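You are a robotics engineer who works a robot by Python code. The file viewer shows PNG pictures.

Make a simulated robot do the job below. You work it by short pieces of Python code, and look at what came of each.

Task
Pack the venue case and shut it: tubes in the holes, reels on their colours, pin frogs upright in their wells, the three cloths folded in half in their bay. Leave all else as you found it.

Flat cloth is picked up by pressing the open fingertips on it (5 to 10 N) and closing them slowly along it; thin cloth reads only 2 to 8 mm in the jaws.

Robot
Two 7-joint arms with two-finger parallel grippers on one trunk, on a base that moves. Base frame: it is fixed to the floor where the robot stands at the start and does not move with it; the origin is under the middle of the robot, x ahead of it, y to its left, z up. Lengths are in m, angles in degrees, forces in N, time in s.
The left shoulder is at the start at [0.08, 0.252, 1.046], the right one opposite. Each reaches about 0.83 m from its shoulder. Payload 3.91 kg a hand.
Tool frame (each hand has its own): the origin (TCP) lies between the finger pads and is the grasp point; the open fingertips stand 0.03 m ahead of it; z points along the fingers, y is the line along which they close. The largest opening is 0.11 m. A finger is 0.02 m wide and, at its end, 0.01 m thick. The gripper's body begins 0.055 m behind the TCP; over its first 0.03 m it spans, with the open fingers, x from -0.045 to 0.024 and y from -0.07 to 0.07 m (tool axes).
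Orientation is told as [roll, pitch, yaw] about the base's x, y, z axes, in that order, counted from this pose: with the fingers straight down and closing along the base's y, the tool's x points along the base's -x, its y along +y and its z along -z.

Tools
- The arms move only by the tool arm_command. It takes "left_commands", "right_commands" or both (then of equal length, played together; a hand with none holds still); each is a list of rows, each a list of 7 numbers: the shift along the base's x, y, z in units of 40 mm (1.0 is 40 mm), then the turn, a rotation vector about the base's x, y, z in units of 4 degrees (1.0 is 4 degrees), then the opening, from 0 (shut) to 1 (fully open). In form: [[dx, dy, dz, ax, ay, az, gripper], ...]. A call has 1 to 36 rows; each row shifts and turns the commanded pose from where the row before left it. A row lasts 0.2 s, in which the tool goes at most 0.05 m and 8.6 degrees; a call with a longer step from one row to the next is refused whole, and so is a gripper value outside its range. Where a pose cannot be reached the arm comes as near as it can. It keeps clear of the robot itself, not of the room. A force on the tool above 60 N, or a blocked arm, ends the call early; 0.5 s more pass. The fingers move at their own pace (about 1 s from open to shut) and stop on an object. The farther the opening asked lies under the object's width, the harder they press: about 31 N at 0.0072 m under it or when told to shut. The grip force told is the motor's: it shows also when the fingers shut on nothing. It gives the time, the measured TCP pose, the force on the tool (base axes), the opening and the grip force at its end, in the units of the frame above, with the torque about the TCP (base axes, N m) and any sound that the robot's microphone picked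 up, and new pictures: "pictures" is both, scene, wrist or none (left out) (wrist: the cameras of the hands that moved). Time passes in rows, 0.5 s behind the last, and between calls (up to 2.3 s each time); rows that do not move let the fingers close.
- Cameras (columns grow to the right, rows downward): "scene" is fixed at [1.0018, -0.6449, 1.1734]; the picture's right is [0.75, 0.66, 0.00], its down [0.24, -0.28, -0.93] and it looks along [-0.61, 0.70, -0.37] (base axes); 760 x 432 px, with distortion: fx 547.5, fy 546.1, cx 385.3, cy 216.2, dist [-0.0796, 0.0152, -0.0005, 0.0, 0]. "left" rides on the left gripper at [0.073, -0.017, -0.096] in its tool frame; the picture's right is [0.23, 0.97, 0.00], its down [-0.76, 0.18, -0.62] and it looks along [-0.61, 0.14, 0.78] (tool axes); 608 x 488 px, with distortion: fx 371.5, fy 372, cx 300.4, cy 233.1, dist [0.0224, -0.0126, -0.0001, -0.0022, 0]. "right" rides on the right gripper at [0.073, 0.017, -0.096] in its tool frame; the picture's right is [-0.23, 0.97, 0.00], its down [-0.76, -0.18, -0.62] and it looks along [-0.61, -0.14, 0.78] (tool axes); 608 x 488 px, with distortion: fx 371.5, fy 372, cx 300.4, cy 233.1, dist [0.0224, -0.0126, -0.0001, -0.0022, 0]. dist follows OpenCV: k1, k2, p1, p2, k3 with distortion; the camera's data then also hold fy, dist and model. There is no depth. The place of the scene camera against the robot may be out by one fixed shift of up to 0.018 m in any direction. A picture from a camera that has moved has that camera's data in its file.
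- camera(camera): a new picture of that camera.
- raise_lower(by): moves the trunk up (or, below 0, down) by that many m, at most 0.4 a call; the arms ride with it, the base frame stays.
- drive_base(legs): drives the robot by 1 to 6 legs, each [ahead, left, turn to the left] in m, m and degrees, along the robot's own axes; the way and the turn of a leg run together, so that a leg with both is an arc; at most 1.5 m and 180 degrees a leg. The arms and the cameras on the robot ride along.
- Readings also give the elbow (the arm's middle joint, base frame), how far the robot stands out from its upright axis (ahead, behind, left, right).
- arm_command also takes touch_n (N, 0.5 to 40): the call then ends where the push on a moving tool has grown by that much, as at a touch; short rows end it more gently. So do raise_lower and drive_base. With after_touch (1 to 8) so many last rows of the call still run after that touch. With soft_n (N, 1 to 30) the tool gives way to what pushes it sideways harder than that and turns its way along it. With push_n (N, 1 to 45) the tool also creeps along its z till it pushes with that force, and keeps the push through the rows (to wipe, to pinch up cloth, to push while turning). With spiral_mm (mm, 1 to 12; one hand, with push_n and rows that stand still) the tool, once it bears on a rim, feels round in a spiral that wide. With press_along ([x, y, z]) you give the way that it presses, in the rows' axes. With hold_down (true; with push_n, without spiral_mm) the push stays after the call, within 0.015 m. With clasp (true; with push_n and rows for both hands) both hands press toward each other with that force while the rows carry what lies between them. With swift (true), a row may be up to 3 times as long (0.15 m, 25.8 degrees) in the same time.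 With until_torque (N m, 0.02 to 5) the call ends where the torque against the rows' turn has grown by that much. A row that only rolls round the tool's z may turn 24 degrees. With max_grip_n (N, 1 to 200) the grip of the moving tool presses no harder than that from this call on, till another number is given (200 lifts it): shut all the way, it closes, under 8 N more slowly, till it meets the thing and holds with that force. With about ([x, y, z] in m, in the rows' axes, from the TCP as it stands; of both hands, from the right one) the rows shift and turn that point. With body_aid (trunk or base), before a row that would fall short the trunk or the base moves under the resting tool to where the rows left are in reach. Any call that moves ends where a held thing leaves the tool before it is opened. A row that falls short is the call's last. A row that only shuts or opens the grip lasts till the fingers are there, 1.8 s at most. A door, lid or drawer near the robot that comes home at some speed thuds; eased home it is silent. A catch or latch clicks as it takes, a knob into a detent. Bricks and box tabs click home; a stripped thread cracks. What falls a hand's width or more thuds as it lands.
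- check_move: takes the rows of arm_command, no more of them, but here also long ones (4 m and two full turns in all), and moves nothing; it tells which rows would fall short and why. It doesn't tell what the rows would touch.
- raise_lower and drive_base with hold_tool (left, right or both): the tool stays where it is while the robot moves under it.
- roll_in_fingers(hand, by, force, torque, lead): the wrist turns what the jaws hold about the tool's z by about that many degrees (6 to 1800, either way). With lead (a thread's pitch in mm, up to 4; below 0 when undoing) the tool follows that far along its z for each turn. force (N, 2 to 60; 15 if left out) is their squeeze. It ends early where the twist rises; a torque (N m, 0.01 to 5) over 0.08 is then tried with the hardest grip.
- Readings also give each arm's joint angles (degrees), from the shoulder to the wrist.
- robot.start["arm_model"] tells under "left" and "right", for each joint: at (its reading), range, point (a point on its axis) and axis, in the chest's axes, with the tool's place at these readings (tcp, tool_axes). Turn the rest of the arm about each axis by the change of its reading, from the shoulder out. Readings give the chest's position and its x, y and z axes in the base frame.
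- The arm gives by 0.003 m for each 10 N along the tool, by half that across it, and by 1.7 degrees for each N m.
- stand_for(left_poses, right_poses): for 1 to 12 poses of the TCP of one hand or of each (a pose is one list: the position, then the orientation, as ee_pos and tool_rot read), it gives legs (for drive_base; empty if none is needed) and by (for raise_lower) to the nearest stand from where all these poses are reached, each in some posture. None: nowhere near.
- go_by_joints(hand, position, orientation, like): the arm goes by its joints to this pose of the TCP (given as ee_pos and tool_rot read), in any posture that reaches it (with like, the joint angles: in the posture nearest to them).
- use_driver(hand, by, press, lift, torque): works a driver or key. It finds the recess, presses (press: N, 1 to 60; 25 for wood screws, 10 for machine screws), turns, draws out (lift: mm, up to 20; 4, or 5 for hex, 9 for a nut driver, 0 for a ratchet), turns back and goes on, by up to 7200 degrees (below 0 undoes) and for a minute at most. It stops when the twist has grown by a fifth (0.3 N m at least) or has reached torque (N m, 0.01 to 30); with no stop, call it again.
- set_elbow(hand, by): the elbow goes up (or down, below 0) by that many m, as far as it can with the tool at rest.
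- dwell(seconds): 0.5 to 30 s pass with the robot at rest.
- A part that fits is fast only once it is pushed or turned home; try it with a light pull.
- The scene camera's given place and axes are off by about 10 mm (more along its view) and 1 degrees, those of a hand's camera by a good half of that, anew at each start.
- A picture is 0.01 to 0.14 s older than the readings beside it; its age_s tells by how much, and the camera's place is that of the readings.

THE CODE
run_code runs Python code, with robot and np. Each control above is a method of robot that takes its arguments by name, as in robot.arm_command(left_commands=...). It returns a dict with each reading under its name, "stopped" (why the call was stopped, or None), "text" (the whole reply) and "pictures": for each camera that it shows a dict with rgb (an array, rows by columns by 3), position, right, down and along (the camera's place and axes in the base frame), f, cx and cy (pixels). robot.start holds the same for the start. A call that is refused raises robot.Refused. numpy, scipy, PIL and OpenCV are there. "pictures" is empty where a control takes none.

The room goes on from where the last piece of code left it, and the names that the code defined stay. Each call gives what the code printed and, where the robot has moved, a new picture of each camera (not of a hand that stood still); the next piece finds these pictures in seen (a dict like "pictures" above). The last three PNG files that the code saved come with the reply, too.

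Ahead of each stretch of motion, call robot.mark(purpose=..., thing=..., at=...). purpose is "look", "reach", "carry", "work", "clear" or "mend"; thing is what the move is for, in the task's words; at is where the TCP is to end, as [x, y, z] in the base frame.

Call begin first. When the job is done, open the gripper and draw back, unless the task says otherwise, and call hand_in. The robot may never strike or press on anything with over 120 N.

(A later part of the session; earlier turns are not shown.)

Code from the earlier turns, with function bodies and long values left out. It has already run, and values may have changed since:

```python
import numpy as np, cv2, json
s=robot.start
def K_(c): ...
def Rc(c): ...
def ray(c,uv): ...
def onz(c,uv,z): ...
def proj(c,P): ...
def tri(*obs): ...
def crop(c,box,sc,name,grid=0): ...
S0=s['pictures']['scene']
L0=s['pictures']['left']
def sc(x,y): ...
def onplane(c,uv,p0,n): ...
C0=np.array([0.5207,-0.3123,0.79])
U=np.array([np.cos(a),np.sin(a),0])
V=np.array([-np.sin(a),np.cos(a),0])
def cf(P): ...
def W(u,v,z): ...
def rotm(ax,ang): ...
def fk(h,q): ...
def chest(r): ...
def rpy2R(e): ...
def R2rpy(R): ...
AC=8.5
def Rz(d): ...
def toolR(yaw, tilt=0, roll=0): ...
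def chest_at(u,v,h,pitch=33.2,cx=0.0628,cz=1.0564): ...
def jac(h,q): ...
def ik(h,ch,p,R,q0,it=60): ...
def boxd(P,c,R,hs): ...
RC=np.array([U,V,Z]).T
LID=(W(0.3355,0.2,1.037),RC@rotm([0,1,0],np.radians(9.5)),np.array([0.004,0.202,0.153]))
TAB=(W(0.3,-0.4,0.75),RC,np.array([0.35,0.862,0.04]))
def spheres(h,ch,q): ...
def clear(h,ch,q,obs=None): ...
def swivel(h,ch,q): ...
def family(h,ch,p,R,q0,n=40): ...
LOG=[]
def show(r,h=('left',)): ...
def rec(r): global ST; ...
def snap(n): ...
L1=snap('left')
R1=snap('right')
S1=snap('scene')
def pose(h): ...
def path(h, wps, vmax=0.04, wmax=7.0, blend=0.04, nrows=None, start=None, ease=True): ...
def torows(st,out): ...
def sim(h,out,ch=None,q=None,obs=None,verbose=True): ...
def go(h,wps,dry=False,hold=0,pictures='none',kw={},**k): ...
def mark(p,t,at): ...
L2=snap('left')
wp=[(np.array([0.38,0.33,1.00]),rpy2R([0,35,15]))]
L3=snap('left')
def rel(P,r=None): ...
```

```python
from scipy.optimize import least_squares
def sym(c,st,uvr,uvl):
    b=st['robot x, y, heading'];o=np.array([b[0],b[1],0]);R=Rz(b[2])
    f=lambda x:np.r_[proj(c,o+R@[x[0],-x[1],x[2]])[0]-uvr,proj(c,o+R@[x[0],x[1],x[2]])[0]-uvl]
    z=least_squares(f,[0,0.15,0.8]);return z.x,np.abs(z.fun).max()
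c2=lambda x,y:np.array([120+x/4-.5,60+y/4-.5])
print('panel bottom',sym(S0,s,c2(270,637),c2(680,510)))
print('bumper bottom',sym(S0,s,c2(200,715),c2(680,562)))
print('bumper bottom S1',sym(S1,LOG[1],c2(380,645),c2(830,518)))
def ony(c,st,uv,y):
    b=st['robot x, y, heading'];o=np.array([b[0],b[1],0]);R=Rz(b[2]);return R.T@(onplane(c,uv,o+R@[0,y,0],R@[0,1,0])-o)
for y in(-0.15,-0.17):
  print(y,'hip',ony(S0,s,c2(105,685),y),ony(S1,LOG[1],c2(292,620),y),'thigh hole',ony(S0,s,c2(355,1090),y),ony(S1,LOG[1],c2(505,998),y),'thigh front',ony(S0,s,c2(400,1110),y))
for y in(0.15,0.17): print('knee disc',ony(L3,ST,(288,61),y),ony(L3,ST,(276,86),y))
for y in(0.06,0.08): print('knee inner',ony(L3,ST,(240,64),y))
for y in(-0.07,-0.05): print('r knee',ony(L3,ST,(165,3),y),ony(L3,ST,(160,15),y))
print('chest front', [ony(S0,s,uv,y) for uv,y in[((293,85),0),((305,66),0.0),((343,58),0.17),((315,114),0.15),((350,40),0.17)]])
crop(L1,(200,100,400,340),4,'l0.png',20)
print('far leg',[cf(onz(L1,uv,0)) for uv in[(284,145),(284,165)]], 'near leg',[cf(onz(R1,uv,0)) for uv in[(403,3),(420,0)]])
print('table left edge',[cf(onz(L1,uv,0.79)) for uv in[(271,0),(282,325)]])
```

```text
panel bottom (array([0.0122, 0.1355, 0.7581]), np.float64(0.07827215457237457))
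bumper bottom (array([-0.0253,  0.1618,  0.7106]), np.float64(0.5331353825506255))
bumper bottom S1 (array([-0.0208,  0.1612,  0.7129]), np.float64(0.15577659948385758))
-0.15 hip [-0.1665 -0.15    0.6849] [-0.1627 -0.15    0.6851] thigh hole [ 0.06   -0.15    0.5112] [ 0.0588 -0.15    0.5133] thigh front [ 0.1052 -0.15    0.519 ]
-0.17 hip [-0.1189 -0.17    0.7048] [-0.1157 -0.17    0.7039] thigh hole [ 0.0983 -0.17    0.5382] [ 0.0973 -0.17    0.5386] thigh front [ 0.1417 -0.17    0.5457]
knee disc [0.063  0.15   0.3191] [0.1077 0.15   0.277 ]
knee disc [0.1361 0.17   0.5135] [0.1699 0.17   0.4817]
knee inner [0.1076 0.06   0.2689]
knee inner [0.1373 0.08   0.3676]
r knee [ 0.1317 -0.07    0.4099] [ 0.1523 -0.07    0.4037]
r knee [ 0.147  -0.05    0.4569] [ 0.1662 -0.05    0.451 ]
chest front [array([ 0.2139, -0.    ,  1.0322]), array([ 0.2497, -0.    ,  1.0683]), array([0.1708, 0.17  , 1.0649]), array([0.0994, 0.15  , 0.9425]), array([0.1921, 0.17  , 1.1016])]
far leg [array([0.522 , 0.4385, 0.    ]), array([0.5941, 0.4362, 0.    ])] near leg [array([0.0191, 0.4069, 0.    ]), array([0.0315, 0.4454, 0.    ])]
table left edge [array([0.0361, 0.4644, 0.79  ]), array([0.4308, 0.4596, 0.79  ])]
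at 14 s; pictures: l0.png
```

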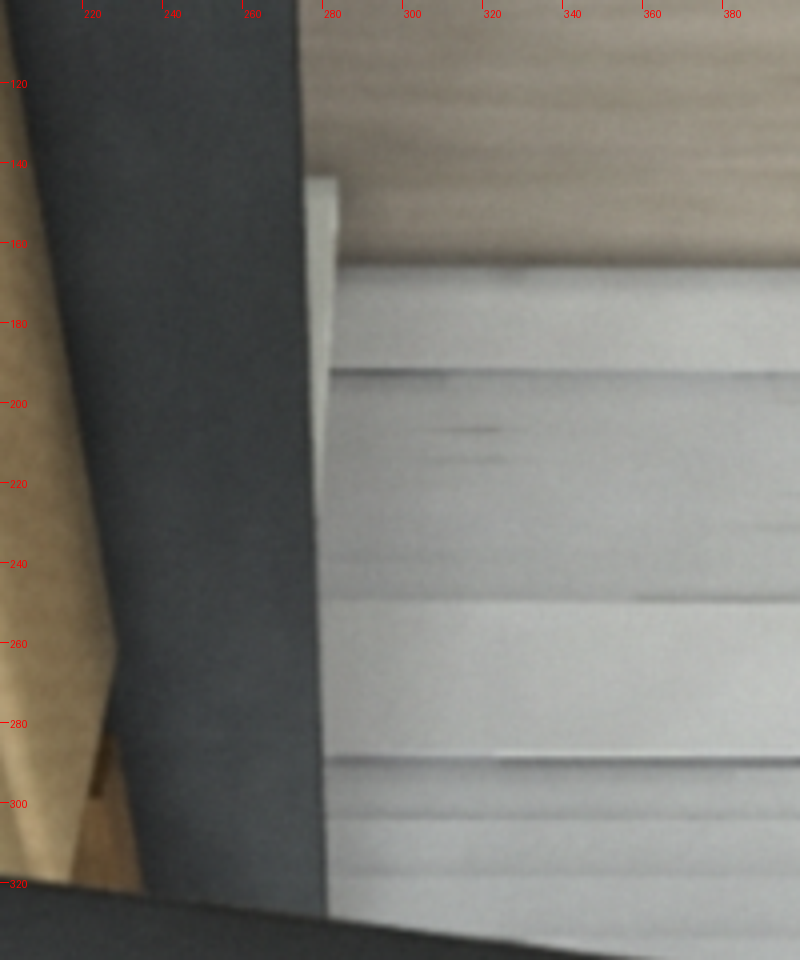

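```python
def blob(c,uv,rad,fn,sc=4):
    x,y=int(round(uv[0])),int(round(uv[1]));x0,y0=max(0,x-rad),max(0,y-rad)
    im=c['rgb'][y0:y+rad+1,x0:x+rad+1];im=cv2.resize(im,None,fx=sc,fy=sc,interpolation=cv2.INTER_CUBIC).astype(float)
    m=fn(im).astype(np.uint8);n,lab,stt,cen=cv2.connectedComponentsWithStats(m)
    if n<2: return None
    tgt=np.array([(uv[0]-x0+.5)*sc,(uv[1]-y0+.5)*sc]);k=1+np.argmin([np.linalg.norm(cen[i]-tgt)+(1e3 if stt[i,4]<20*sc else 0) for i in range(1,n)])
    cs,_=cv2.findContours((lab==k).astype(np.uint8),cv2.RETR_EXTERNAL,cv2.CHAIN_APPROX_NONE);P=max(cs,key=len)[:,0].astype(float)
    return (P+.5)/sc-.5+[x0,y0]
def onzs(c,uvs,z):
    p=cv2.undistortPoints(np.array(uvs,float).reshape(-1,1,2),K_(c),np.array(c['dist'],float))[:,0]
    d=np.c_[p,np.ones(len(p))]@Rc(c).T;o=np.array(c['position']);return o+d*((z-o[2])/d[:,2])[:,None]
def cfs(P): return np.c_[(P-C0)@U,(P-C0)@V,P[:,2]]
def circ(P):
    A=np.c_[2*P[:,:2],np.ones(len(P))];x=np.linalg.lstsq(A,(P[:,:2]**2).sum(1),rcond=None)[0];r=np.sqrt(x[2]+x[0]**2+x[1]**2)
    return x[:2],2*r,np.std(np.linalg.norm(P[:,:2]-x[:2],axis=1))
def redthr(t): return lambda im: im[...,0]<t
for c,l in((L0,[(220,92),(157,87),(92,82),(26,76)]),(L1,[(131,81),(66,81)])):
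    for uv in l: print(circ(cfs(onzs(c,blob(c,uv,20,redthr(108)),0.832))))
for uv in[(459,224.5),(445,234.5),(430,245.5),(413,257.5)]: print('S',circ(cfs(onzs(S0,blob(S0,uv,8,redthr(85)),0.832))))
print(L0['position'],L1['position'])
```

```text
(array([0.0806, 0.3622]), np.float64(0.02316483054340115), np.float64(0.0028627794281441315))
(array([0.0838, 0.3107]), np.float64(0.018409290962979337), np.float64(0.0001008197609322396))
(array([0.084, 0.263]), np.float64(0.01834473608509444), np.float64(0.00011849570563589238))
(array([0.0843, 0.2153]), np.float64(0.018343796134491695), np.float64(9.337546284218955e-05))
(array([0.0836, 0.3579]), np.float64(0.01896631695598088), np.float64(0.00023136595274636623))
(array([0.0839, 0.3099]), np.float64(0.0182858704260904), np.float64(7.03861625106734e-05))
S (array([0.0799, 0.3591]), np.float64(0.017663761401426826), np.float64(0.00045623898722796233))
S (array([0.0799, 0.3094]), np.float64(0.016421870523727216), np.float64(0.0004096514570908074))
S (array([0.0795, 0.2603]), np.float64(0.015956270700684533), np.float64(0.0003167573809207047))
S (array([0.0794, 0.2116]), np.float64(0.01597343394451141), np.float64(0.00042305495503581244))
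[0.4465 0.0916 1.1268] [0.4479 0.1665 1.1268]
at 14 s; pictures: none, as the robot has not moved
```

```python
mark('reach','tubes',np.array(ST['left_ee_pos'])+[0,0,0.2])
r=rec(robot.raise_lower(by=0.2));show(r,('left','right'));print(r['chest axes'],r['trunk travel left (down, up)'])
L4=snap('left');S2=snap('scene');R2=snap('right')
crop(L4,(0,0,450,300),3,'l0.png',20)
crop(S2,(150,0,430,350),3,'s2.png',20)
```

```text
stopped None t 17.4
left case [-0.0432  0.6563  1.1986] rot [0.3, 34.8, 15.1] F [-0.3, -0.3, 0.4] T [0.03, -0.07, -0.05] w 0.11 g 0.2
   q [102.0, 49.4, -77.1, 96.6, 129.5, -115.1, 80.3] elbow [-0.1048  0.9129  1.2741]
right case [-0.1349  0.2076  1.1557] rot [0.0, 0.6, -4.9] F [0.0, 0.1, 0.0] T [-0.02, 0.01, -0.02] w 0.11 g 0.1
   q [90.9, 45.3, -63.4, 117.3, -84.7, 111.3, -108.0] elbow [-0.3091 -0.0202  1.233 ]
base [-0.454   0.4966] -13.2 chest [-0.0143, 0.1122, 1.257] out [0.53, 0.28, 0.56, 0.54]
  + stops so far 1
[[0.9848, -0.081, -0.154], [0.0819, 0.9966, 0.0], [0.1535, -0.0126, 0.9881]] [-0.507, 0.007]
at 17 s; pictures: scene, right, left, l0.png, s2.png
```

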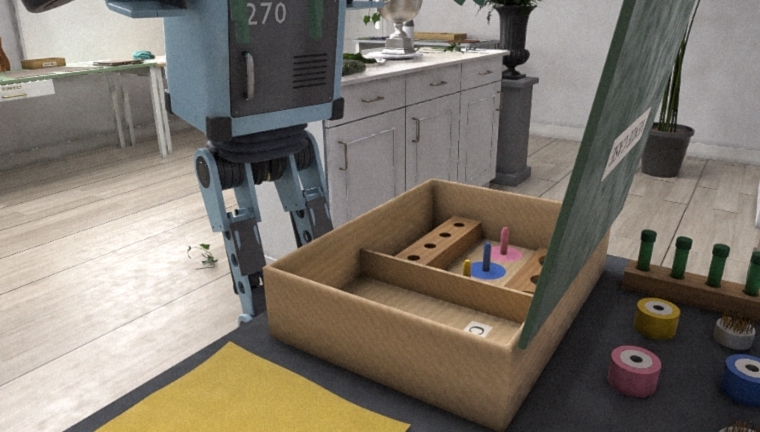

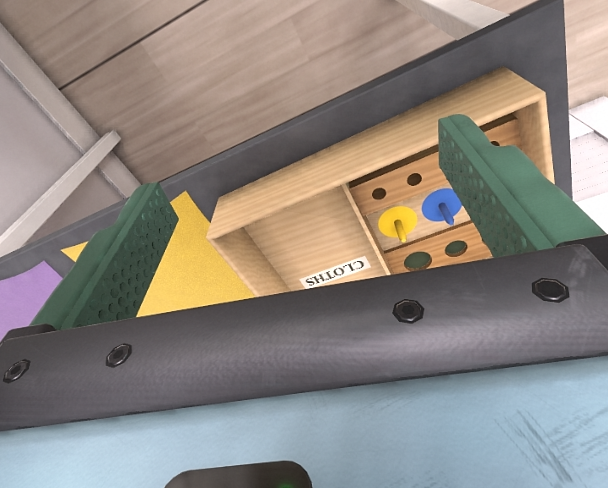

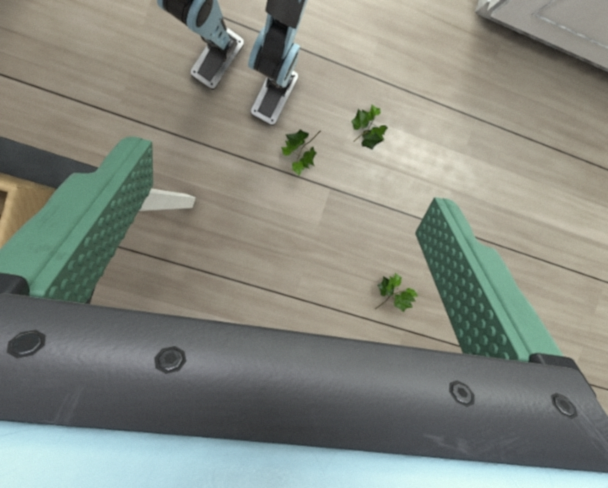

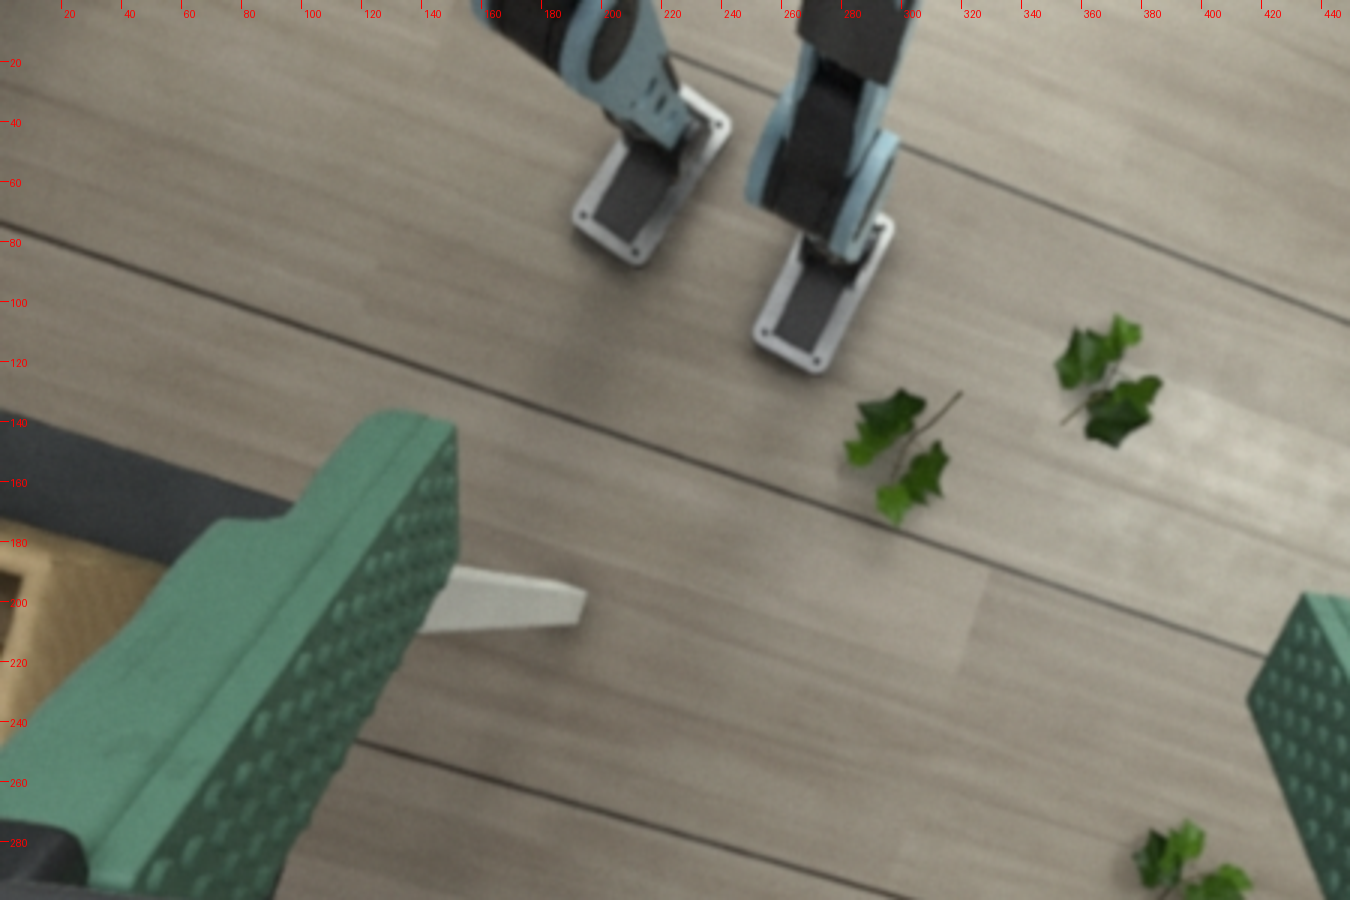

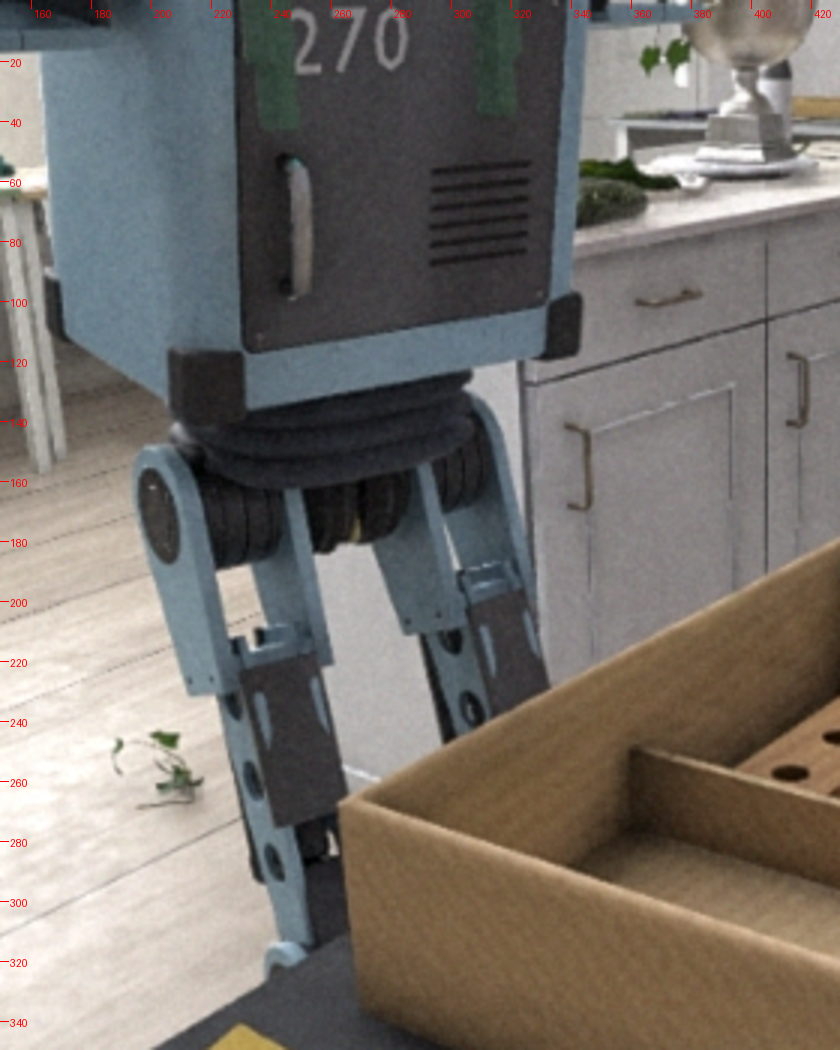

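```python
c3=lambda x,y:np.array([150+x/3-.5,y/3-.5])
print('panel bottom',sym(S2,ST,c3(247,352),c3(548,304)))
print('bumper',sym(S2,ST,c3(205,425),c3(578,355)))
print('hip',ony(S2,ST,c3(158,518),-0.16),ony(S2,ST,c3(158,518),-0.17))
print('knee top',ony(S2,ST,c3(283,945),-0.16))
c4=lambda x,y:np.array([x/3-.5,y/3-.5])
# knee disc centres, outer face of left, inner face of right
for y in(0.15,0.16,0.17): print('L knee',ony(L4,ST,c4(872,190),y),ony(L4,ST,c4(842,258),y))
for y in(-0.07,-0.06,-0.05): print('R knee',ony(L4,ST,c4(612,30),y),ony(L4,ST,c4(575,92),y))
print('knee front by z',[ (z,rel(onz(L4,c4(795,232),z))) for z in(0.38,0.42,0.46)])
print('feet',[rel(onz(L4,c4(*uv),0.015)) for uv in[(752,340),(822,377),(895,220),(571,220),(642,268),(733,125)]])
print('ivyC',[cf(onz(L4,c4(*uv),0.015))[:2] for uv in[(845,455),(845,425),(860,402),(902,388),(962,392),(948,458),(942,495),(896,524),(876,500)]])
print('leg',[cf(onz(L4,c4(*uv),0.0))[:2] for uv in[(587,592),(578,624)]])
print('edge',[cf(onz(L4,c4(*uv),0.79))[:2] for uv in[(0,409),(290,502)]])
print('R2 table',[cf(onz(R2,uv,0.79))[:2] for uv in[(563,0),(540,0),(0,257),(300,125),(572,200)]])
crop(R2,(150,0,608,320),3,'r0.png',20)
```

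```text
panel bottom (array([0.0516, 0.131 , 0.9551]), np.float64(0.12094473526455829))
bumper (array([0.0457, 0.1646, 0.9092]), np.float64(0.15959965225634676))
hip [-0.0557 -0.16    0.8197] [-0.0339 -0.17    0.8266]
knee top [ 0.0656 -0.16    0.5059]
L knee [0.0345 0.15   0.4286] [0.0694 0.15   0.3581]
L knee [0.0748 0.16   0.5376] [0.1055 0.16   0.4757]
L knee [0.1152 0.17   0.6466] [0.1416 0.17   0.5933]
R knee [ 0.0418 -0.07    0.4247] [ 0.0961 -0.07    0.427 ]
R knee [ 0.0524 -0.06    0.4543] [ 0.1049 -0.06    0.4566]
R knee [ 0.0631 -0.05    0.4839] [ 0.1138 -0.05    0.4861]
knee front by z [(0.38, array([0.0794, 0.1096, 0.38  ])), (0.42, array([0.0915, 0.1148, 0.42  ])), (0.46, array([0.1036, 0.12  , 0.46  ]))]
feet [array([0.0972, 0.0804, 0.015 ]), array([0.0904, 0.1677, 0.015 ]), array([-0.105 ,  0.1506,  0.015 ]), array([ 0.0918, -0.1483,  0.015 ]), array([ 0.0947, -0.0599,  0.015 ]), array([-0.093 , -0.0521,  0.015 ])]
ivyC [array([-0.2523,  0.6898]), array([-0.2847,  0.6798]), array([-0.3151,  0.6886]), array([-0.3459,  0.7301]), array([-0.3644,  0.7982]), array([-0.2872,  0.8052]), array([-0.2443,  0.8112]), array([-0.1955,  0.7695]), array([-0.2146,  0.739 ])]
leg [array([-0.0141,  0.456 ]), array([0.0239, 0.4566])]
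edge [array([-0.0353,  0.3183]), array([-0.0334,  0.4355])]
R2 table [array([-0.0331,  0.4664]), array([-0.0439,  0.4446]), array([-0.0528, -0.3856]), array([-0.0357,  0.1568]), array([0.2449, 0.4638])]
at 17 s; pictures: r0.png
```

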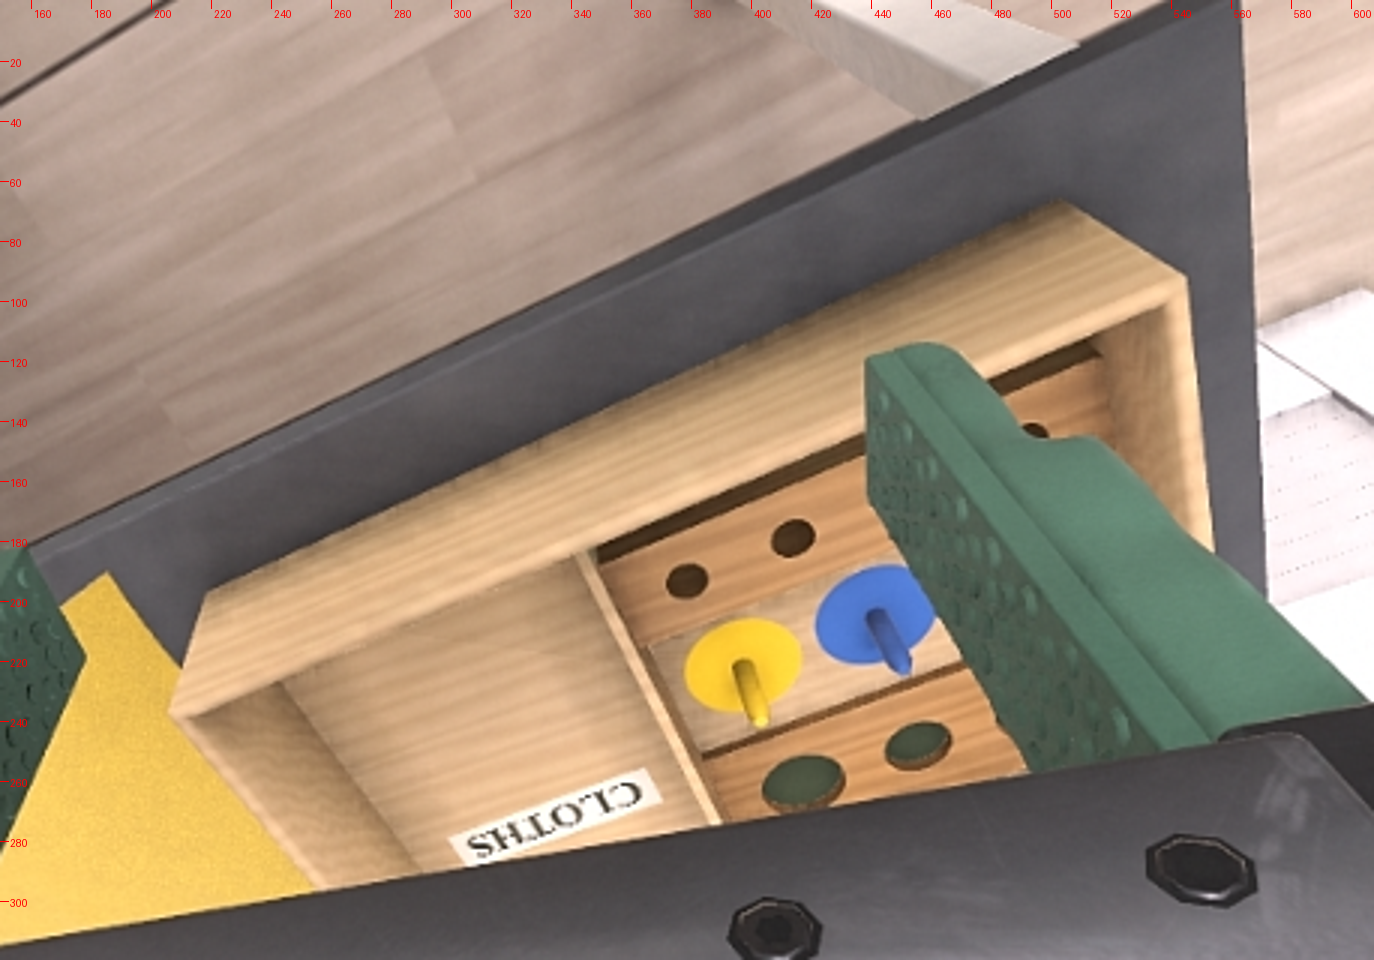

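```python
WALL=(W(1.10,0,1.0),RC,np.array([0.5,3,1.5]))
def chest_at(u,v,h,pitch=8.86,cx=-0.0125,cz=1.257):
    R=Rz(h+AC); return W(u,v,0)+R@np.array([cx,0,cz]), R@rotm([0,1,0],np.radians(pitch))
qL=np.array(ST['left_joint angles']);print(swivel('left',chest(ST),qL))
T={'tube1':(W(.361,.396,.865),toolR(-135,30)),'tube4':(W(.502,.396,.865),toolR(-90,30)),'hole1':(W(.084,.358,.875),toolR(-90,30)),'hole4':(W(.084,.21,.875),toolR(-90,30)),
'preel':(W(.394,.147,.835),toolR(-160,10)),'yreel':(W(.398,.274,.835),toolR(-160,10)),'breel':(W(.504,.193,.835),toolR(-100,10)),'ppeg':(W(.162,.355,.845),toolR(-90,10)),'ypeg':(W(.162,.23,.845),toolR(-90,10)),
'frog1':(W(.488,.299,.825),toolR(-100,10)),'frog2':(W(.498,.089,.825),toolR(-100,10)),'frog3':(W(.40,.03,.825),toolR(-160,10)),'well1':(W(.245,.355,.85),toolR(-90,10)),'well3':(W(.245,.23,.85),toolR(-90,10))}
def report(st,names=None):
    ch=chest_at(*st);print(st,'shoulder',cf(ch[0]+ch[1]@[.02,.252,0]))
    for n,(p,R) in T.items():
        if names and n not in names: continue
        F=family('left',ch,p,R,np.array([50,70,-60,90,100,-60,0.]))
        if not F: print('  ',n,'no');continue
        sw=np.array([swivel('left',ch,q) for q in F]);cl=np.array([min(clear('left',ch,q,(LID,TAB,WALL))) for q in F])
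        print('  %6s'%n,' '.join(('%5.0f'%(1000*np.interp(a,sw,cl)) if sw.min()<=a<=sw.max() else '    -') for a in(20,35,50,65,80,95,110,125)),F[np.argmin(abs(sw-70))].round())
for st in[(-0.02,0.66,-95),(0.0,0.72,-115),(-0.10,0.90,-135),(-0.12,0.92,-150),(-0.13,0.57,-49)]: report(st)
```

```text
99.26900347733292
(-0.02, 0.66, -95) shoulder [0.2304 0.6308 1.2539]
   tube1    15    -9   -19     -     -     -     -     - [ 106.  105. -145.  126.   62.  -25.  -11.]
   tube4   -14   -23   -22   -10    12    26     -     - [ 112.  120. -141.  119.   49.  -31.   24.]
   hole1    68    65    61    18   -39   -39   -47     0 [  91.   23. -132.  132.   27.  -83.  133.]
   hole4    71    68    53   -10   -54   -44   -51   -45 [  95.   28. -125.  110.   38.  -64.  111.]
   preel    -0    12    19    25    25    25    25    25 [  79.   57. -101.   69.   99.  -54.  -58.]
   yreel    12    16    20     8     7    20    28    28 [ 64.  77. -90.  99.  83. -50. -43.]
   breel     9    17    18     7     7    15    22    22 [ 67.  71. -90.  75.  88. -49.  -0.]
    ppeg   -16   -24   -32   -36   -38   -38   -28    -1 [  91.   44. -129.  128.   43.  -63.  106.]
    ypeg    15    10    -3   -40   -42   -37   -36   -44 [  90.   41. -119.  106.   60.  -57.   82.]
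   frog1   -22   -17   -13   -16   -11     5    31    38 [ 11.  82. -38.  98.  72. -46.  12.]
   frog2   -35   -30   -20   -10    -2     2     3     1 [  76.   48. -100.   36.  107.  -52.  -20.]
   frog3 no
   well1   -44   -47   -50   -60   -44   -33   -22    -9 [  87.   63. -125.  130.   42.  -60.   89.]
   well3   -41   -45   -50   -50   -60   -60   -61   -53 [  90.   54. -119.  108.   61.  -54.   71.]
(0.0, 0.72, -115) shoulder [0.2253 0.6069 1.2539]
   tube1     9   -10   -14    -3    19     -     -     - [ 108.  135. -142.  128.   66.  -32.  -23.]
   tube4   -13   -19   -13     2     -     -     -     - [ 105.  143. -135.  120.   50.  -29.   21.]
   hole1    67    63    59    32   -27   -47   -49   -17 [  91.   39. -134.  135.   26.  -85.  140.]
   hole4    63    59    55   -10   -55   -55   -48   -49 [  90.   50. -119.  115.   35.  -68.  112.]
   preel     8    16    23    25    25    25    25    25 [ 46.  78. -69.  75.  98. -52. -55.]
   yreel    28    28    19     -     -     -     -     - [ 113.   99. -145.  103.   85.  -43.  -41.]
   breel    22    22    12     -     -     -     -     - [ 106.   91. -142.   80.  100.  -36.    0.]
    ppeg   -18   -26   -34   -36   -37   -39   -32    -4 [  84.   64. -124.  132.   39.  -65.  110.]
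    ypeg     4    -2    -9   -40   -45   -33   -32   -44 [  87.   62. -117.  111.   57.  -57.   87.]
   frog1    29     4   -11   -15    -8    11    37     - [ 116.  114. -143.  101.   71.  -45.   12.]
   frog2   -17   -14    -9    -0     9    14    14     9 [ 51.  71. -72.  48. 101. -51. -15.]
   frog3 no
   well1   -49   -52   -56   -60   -45   -34   -22    -8 [ 34.  83. -73. 133.  38. -62.  90.]
   well3   -48   -52   -56   -51   -62   -58   -61   -54 [  76.   76. -105.  112.   57.  -55.   74.]
(-0.1, 0.9, -135) shoulder [0.0731 0.7167 1.2539]
   tube1     -     -    21    21    21     -     -     - [ 109.  141. -128.   91.  112.  -42.  -65.]
   tube4     -     -    26    26     -     -     -     - [ 108.  142. -128.   78.  106.  -29.  -29.]
   hole1   109   103    55     -     -     -     -     - [ 105.   98. -142.  127.   21.  -58.  105.]
   hole4    68    63    58    44    30    37    57    85 [  7.  84. -31.  98.  43. -48.  80.]
   preel no
   yreel no
   breel no
    ppeg    76    59    35    36     -     -     -     - [ 115.  110. -143.  112.   57.  -53.   63.]
    ypeg    37    33    29    15    14    24    34    46 [-20.  83.  -4.  85.  77. -50.  45.]
   frog1    17    28    37    38    38    38    38    38 [-46.  64.  30.  42. 108. -53. -38.]
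   frog2 no
   frog3 no
   well1    -5    -5    -5    -5    -5    -5    -5     - [ 111.  121. -135.  107.   64.  -52.   43.]
   well3    -5    -5    -5     -     -     -     -     - [ 112.   98. -142.   79.   90.  -43.   30.]
(-0.12, 0.92, -150) shoulder [-0.0003  0.6981  1.2539]
   tube1 no
   tube4 no
   hole1   109   103    85   102   109     -     -     - [ 108.  135. -139.  128.   22.  -54.   82.]
   hole4   108   108    94    68    65    78    99     - [ 108.  116. -133.  101.   43.  -42.   73.]
   preel no
   yreel   -53   -53   -53   -52   -49   -46   -46   -46 [ 134.  122. -142.   23.  114.  -68. -108.]
   breel no
    ppeg    76    75    65    66    70     -     -     - [ 109.  138. -132.  111.   60.  -53.   46.]
    ypeg    76    76    65    51    53    53    59    72 [ 112.  118. -135.   84.   80.  -48.   34.]
   frog1 no
   frog2 no
   frog3 no
   well1     -     -     -     -     -     -     -     - [  45.  114. -121.  102.  -31.    0.  168.]
   well3    -5    -5    -5    -5    -5    -5    -5    -5 [ 114.  124. -131.   75.   85.  -51.   16.]
(-0.13, 0.57, -49) shoulder [0.065  0.7298 1.2539]
   tube1    21    21    21    21    21    21    21    21 [  88.   51. -114.   88.  117.  -40.  -69.]
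   tube4    25    26    26    26    26    26    26    26 [  84.   53. -108.   74.  106.  -31.  -30.]
   hole1    80    77    64    58    83   108   109   109 [  93.   17. -130.  125.   24.  -59.   95.]
   hole4   108   108    85    53    41    49    69    95 [  94.    3. -123.   95.   45.  -45.   78.]
   preel no
   yreel   -35   -29   -21   -13    -8    -6    -8   -13 [  84.   17. -112.   42.  112.  -62.  -92.]
   breel no
    ppeg    52    50    47    43    49    57    69    76 [  94.   22. -126.  109.   60.  -51.   60.]
    ypeg    71    71    47    28    27    34    41    52 [  92.    6. -121.   81.   80.  -50.   41.]
   frog1    10    19    27    33    37    38    37    33 [  81.   20. -108.   30.  110.  -56.  -44.]
   frog2 no
   frog3 no
   well1    -5    -5    -5    -5    -5    -5    -5    -5 [  92.   32. -121.  104.   67.  -51.   41.]
   well3    -5    -5    -5    -5   -12   -13    -6    -5 [  89.   14. -116.   75.   83.  -52.   25.]
at 17 s; pictures: none, as the robot has not moved
```

```python
def base_now():
    b=ST['robot x, y, heading'];p=cf(np.array([b[0],b[1],0]));return np.array([p[0],p[1],b[2]-AC])
def leg_to(a,b):
    th=np.radians(b[2]-a[2]);d=Rz(-a[2])[:2,:2]@(np.array(b[:2])-np.array(a[:2]))
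    Vm=np.eye(2) if abs(th)<1e-6 else np.array([[np.sin(th),-(1-np.cos(th))],[1-np.cos(th),np.sin(th)]])/th
    v=np.linalg.solve(Vm,d);return [float(v[0]),float(v[1]),float(np.degrees(th))]
def arc(a,leg,n=20):
    out=[]
    for f in np.linspace(0,1,n):
        th=np.radians(leg[2]*f);Vm=np.eye(2) if abs(th)<1e-6 else np.array([[np.sin(th),-(1-np.cos(th))],[1-np.cos(th),np.sin(th)]])/th
        out.append([*(np.array(a[:2])+Rz(a[2])[:2,:2]@Vm@(np.array(leg[:2])*f)),a[2]+leg[2]*f])
    return np.array(out)
IVY=np.array([[-0.2523,0.68],[-0.2847,0.67],[-0.3151,0.68],[-0.3459,0.72],[-0.37,0.80],[-0.2872,0.81],[-0.2443,0.815],[-0.1955,0.765],[-0.2146,0.73],[-0.22,0.69],[-0.36,0.92],[-0.36,1.0],[0.034,1.22],[0.09,1.17],[0.18,1.18]])
LEGP=np.array([[-0.025,0.455],[0.03,0.455],[-0.025,0.40],[0.03,0.40],[0.51,0.455]])
def rectd(b,P,x0,x1,hy):
    Q=(P-np.array(b[:2]))@Rz(b[2])[:2,:2];d=np.c_[np.maximum(x0-Q[:,0],Q[:,0]-x1),np.abs(Q[:,1])-hy]
    return (np.linalg.norm(np.maximum(d,0),axis=1)+np.minimum(d.max(1),0)).min()
TEDGE=np.array([[-0.045,v] for v in np.arange(-1.2,0.465,0.02)]+[[u,0.464] for u in np.arange(-0.045,0.6,0.02)])
def floorclear(b,knee=0.118,hipf=0.04): return np.array([rectd(b,IVY,-0.11,0.095,0.165),rectd(b,LEGP,-0.11,knee,0.17),rectd(b,TEDGE,-0.14,hipf,0.175)])
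def drive_check(stands,arms=True):
    a=base_now();legs=[]
    for b in stands:
        l=leg_to(a,b);legs.append(l);A=arc(a,l)
        fl=np.min([floorclear(x) for x in A],axis=0);txt=''
        if arms:
            cp,cR=chest(ST);b0=ST['robot x, y, heading'];rp=rel(cp);rR=Rz(-b0[2])@cR
            for h in('left','right'):
                cl=np.min([clear(h,(W(x[0],x[1],0)+Rz(x[2]+AC)@rp,Rz(x[2]+AC)@rR),np.array(ST[h+'_joint angles'])) for x in A],axis=0);txt+=' %s %s'%(h,cl.round(3))
        print(np.round(l,3),'ivy,leg,edge',fl.round(3),txt);a=np.array(b,float)
    return legs
E1=(-0.295,0.42,-49);Q=(-0.128,0.567,-49)
legs=drive_check([E1,Q])
mark('reach','tubes',W(0.13,0.31,1.2))
r=rec(robot.drive_base(legs=legs[:1]));show(r,('left','right'));L5=snap('left');R3=snap('right')
```

```text
[  0.179   0.017 -35.8  ] ivy,leg,edge [0.029 0.065 0.1  ]  left [0.113 0.338 0.426 0.297] right [0.432 0.335 0.42  0.675]
[-0.001  0.222  0.   ] ivy,leg,edge [0.043 0.033 0.091]  left [0.039 0.338 0.426 0.13 ] right [0.321 0.322 0.418 0.562]
stopped None t 21.9
left case [0.1301 0.3031 1.2   ] rot [0.4, 34.9, -21.1] F [-0.1, 0.0, -0.2] T [0.0, -0.01, -0.04] w 0.11 g 0.0
   q [102.1, 49.3, -77.1, 96.5, 129.6, -115.3, 80.4] elbow [0.2324 0.5459 1.2741]
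right case [-0.2091 -0.0038  1.1574] rot [0.0, 0.4, -41.2] F [0.1, 0.0, -0.1] T [-0.02, 0.02, 0.0] w 0.11 g 0.0
   q [91.1, 45.3, -63.3, 117.4, -84.6, 111.4, -107.9] elbow [-0.4836 -0.0851  1.2342]
base [-0.2968  0.4162] -49.5 chest [0.157, 0.0647, 1.2571] out [0.53, 0.28, 0.56, 0.54]
  + stops so far 1
at 22 s; pictures: scene, right, left
```

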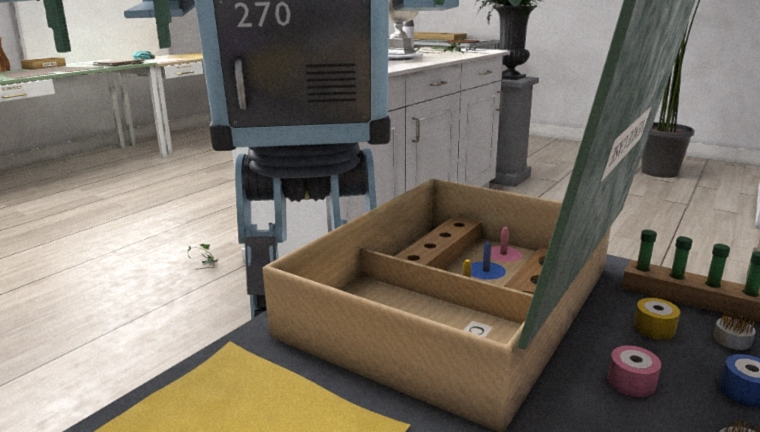

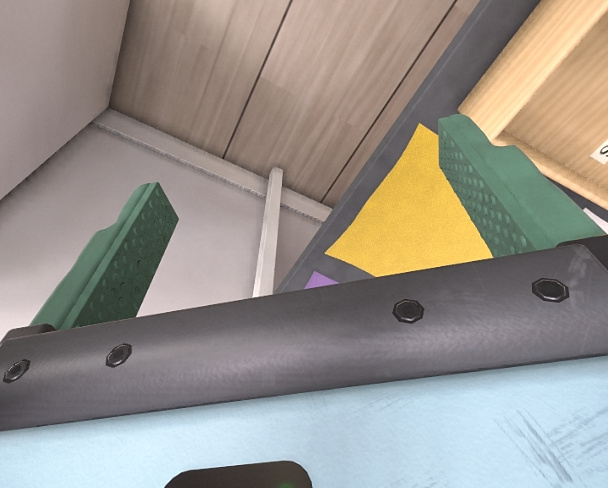

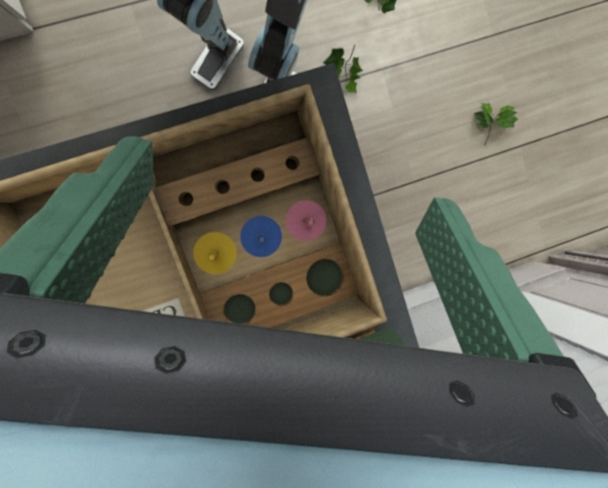

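```python
legs=drive_check([Q])
mark('reach','tubes',W(0.30,0.45,1.2))
r=rec(robot.drive_base(legs=legs));show(r,('left',));L6=snap('left');R4=snap('right')
crop(L5,(130,50,430,350),4,'l0.png',20)
crop(L6,(0,0,608,380),2.5,'l1.png',20)
```

```text
[-0.004  0.226  0.5  ] ivy,leg,edge [0.043 0.031 0.088]  left [0.04  0.339 0.425 0.128] right [0.32  0.324 0.42  0.56 ]
stopped stopped in leg 1: the robot was blocked (the scanner: something stands in the base's way); the commanded pose is now the measured one t 23.5
left case [0.1299 0.3031 1.2003] rot [0.4, 34.9, -21.1] F [-0.2, 0.1, 0.0] T [-0.01, -0.03, -0.03] w 0.11 g 0.1
   q [102.1, 49.3, -77.1, 96.5, 129.6, -115.3, 80.4] elbow [0.2327 0.546  1.275 ]
base [-0.2967  0.4161] -49.6 chest [0.1568, 0.0649, 1.2571] out [0.53, 0.28, 0.56, 0.54]
  + stops so far 2
  + stopped in leg 1 the robot was blocked (the scanner: something stands in the base's way); the commanded pose is now the measured one
at 24 s; pictures: scene, l0.png, l1.png
```

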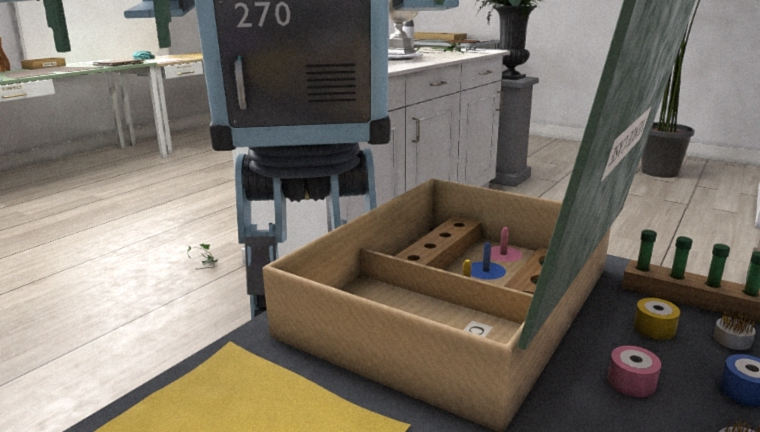

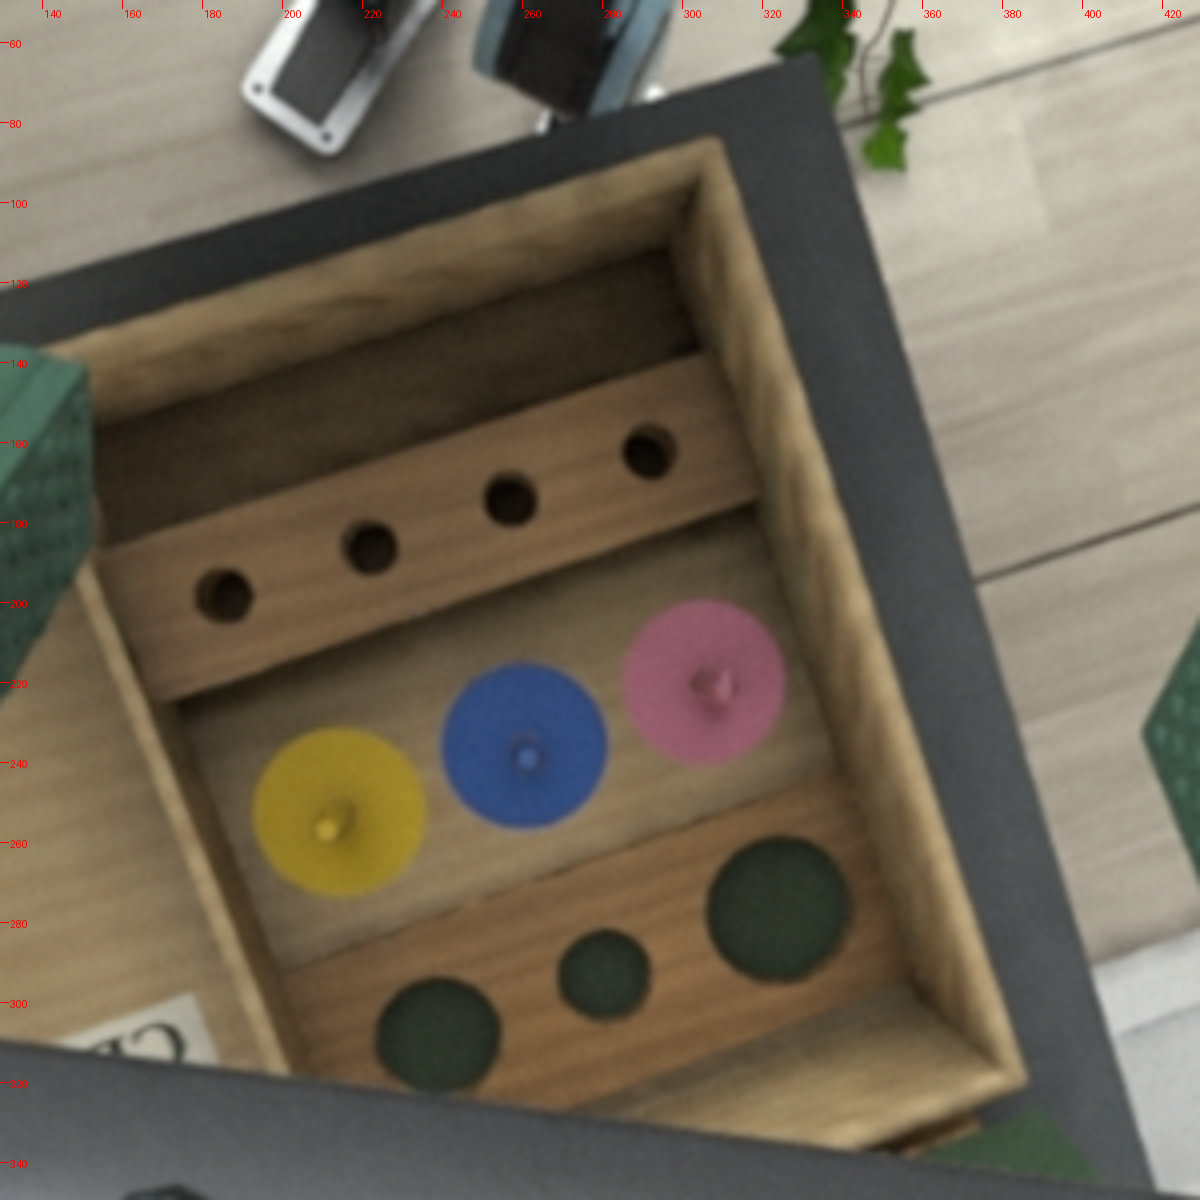

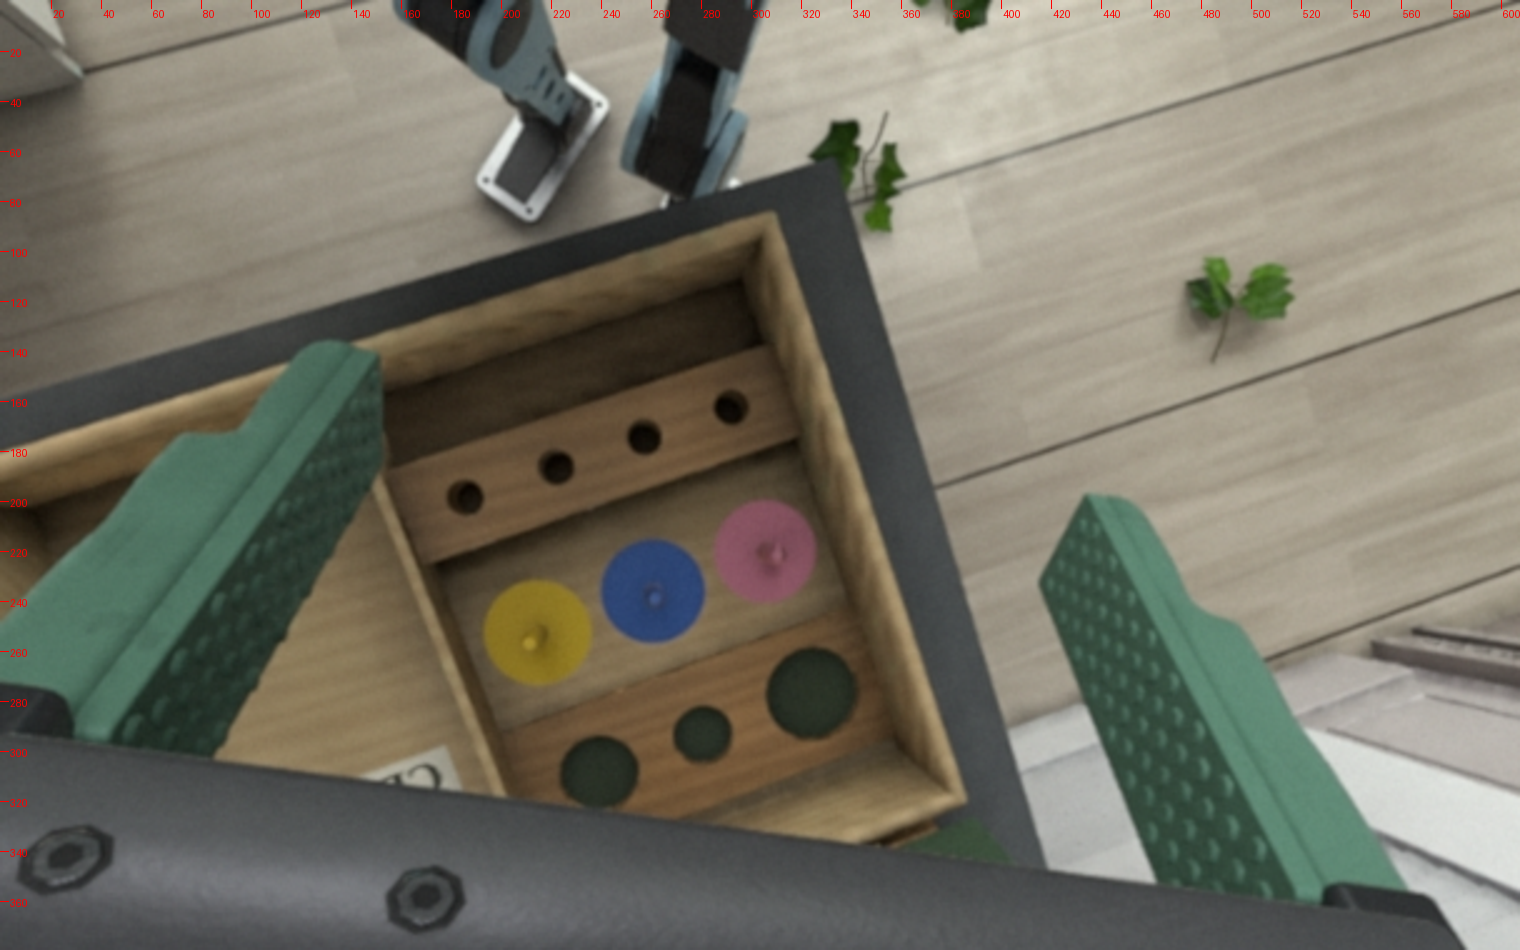

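```python
for n,uv in dict(sk1=(110,108),sk2=(222,158),sk3=(330,208),pan1=(126,0),leg=(277,169),leg2=(283,171)).items(): print(n,cf(onz(R3,uv,0)))
print('L5 corner',[cf(onz(L5,uv,0)) for uv in[(33,29),(0,39)]])
print('cloth',[cf(onz(R3,uv,0.792)) for uv in[(420,124),(325,253),(316,272),(583,208)]],[cf(onz(R2,uv,0.792)) for uv in[(185,191),(61,250),(44,261)]])
print('cab',[cf(onz(L4,uv,0)) for uv in[(477,12),(608,72)]])
print('ivyC',[cf(onz(L5,uv,0.015))[:2] for uv in[(323,61),(333,48),(354,44),(362,69),(355,92),(345,88)]])
print('ivyB',[cf(onz(L5,uv,0.015))[:2] for uv in[(474,113),(484,103),(511,106),(517,118),(485,144),(478,125)]])
print('ivyA L4',[cf(onz(L4,uv,0.015))[:2] for uv in[(351,122),(358,109),(371,104),(380,111),(387,127),(372,149),(362,146),(353,141)]])
crop(R3,(0,0,608,350),2.5,'r0.png',20)
```

```text
sk1 [-0.6085 -0.6337  0.    ]
sk2 [-0.2117 -0.6354  0.    ]
sk3 [ 0.2551 -0.6454  0.    ]
pan1 [-0.6216 -0.2918  0.    ]
leg [-0.0121 -0.5832  0.    ]
leg2 [ 0.0117 -0.5804  0.    ]
L5 corner [array([-0.6093, -0.1554,  0.    ]), array([-0.6064, -0.2568,  0.    ])]
cloth [array([-0.022 , -0.0331,  0.792 ]), array([-0.0219, -0.2802,  0.792 ]), array([-0.0142, -0.3252,  0.792 ]), array([ 0.2768, -0.0255,  0.792 ])] [array([-0.0221, -0.0353,  0.792 ]), array([-0.0204, -0.2825,  0.792 ]), array([-0.0155, -0.3265,  0.792 ])]
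cab [array([-0.9545,  1.2229,  0.    ]), array([-0.9428,  1.8085,  0.    ])]
ivyC [array([-0.2639,  0.694 ]), array([-0.295 ,  0.7416]), array([-0.2873,  0.8175]), array([-0.2   ,  0.8191]), array([-0.1333,  0.7706]), array([-0.1565,  0.7403])]
ivyB [array([0.0683, 1.1797]), array([0.0456, 1.2278]), array([0.0878, 1.3285]), array([0.137 , 1.3399]), array([0.1892, 1.1897]), array([0.1144, 1.1826])]
ivyA L4 [array([-0.427 ,  0.8945]), array([-0.4777,  0.9047]), array([-0.5096,  0.9441]), array([-0.4976,  0.983 ]), array([-0.4534,  1.0251]), array([-0.3625,  0.9966]), array([-0.3608,  0.9583]), array([-0.3669,  0.9216])]
at 24 s; pictures: r0.png
```

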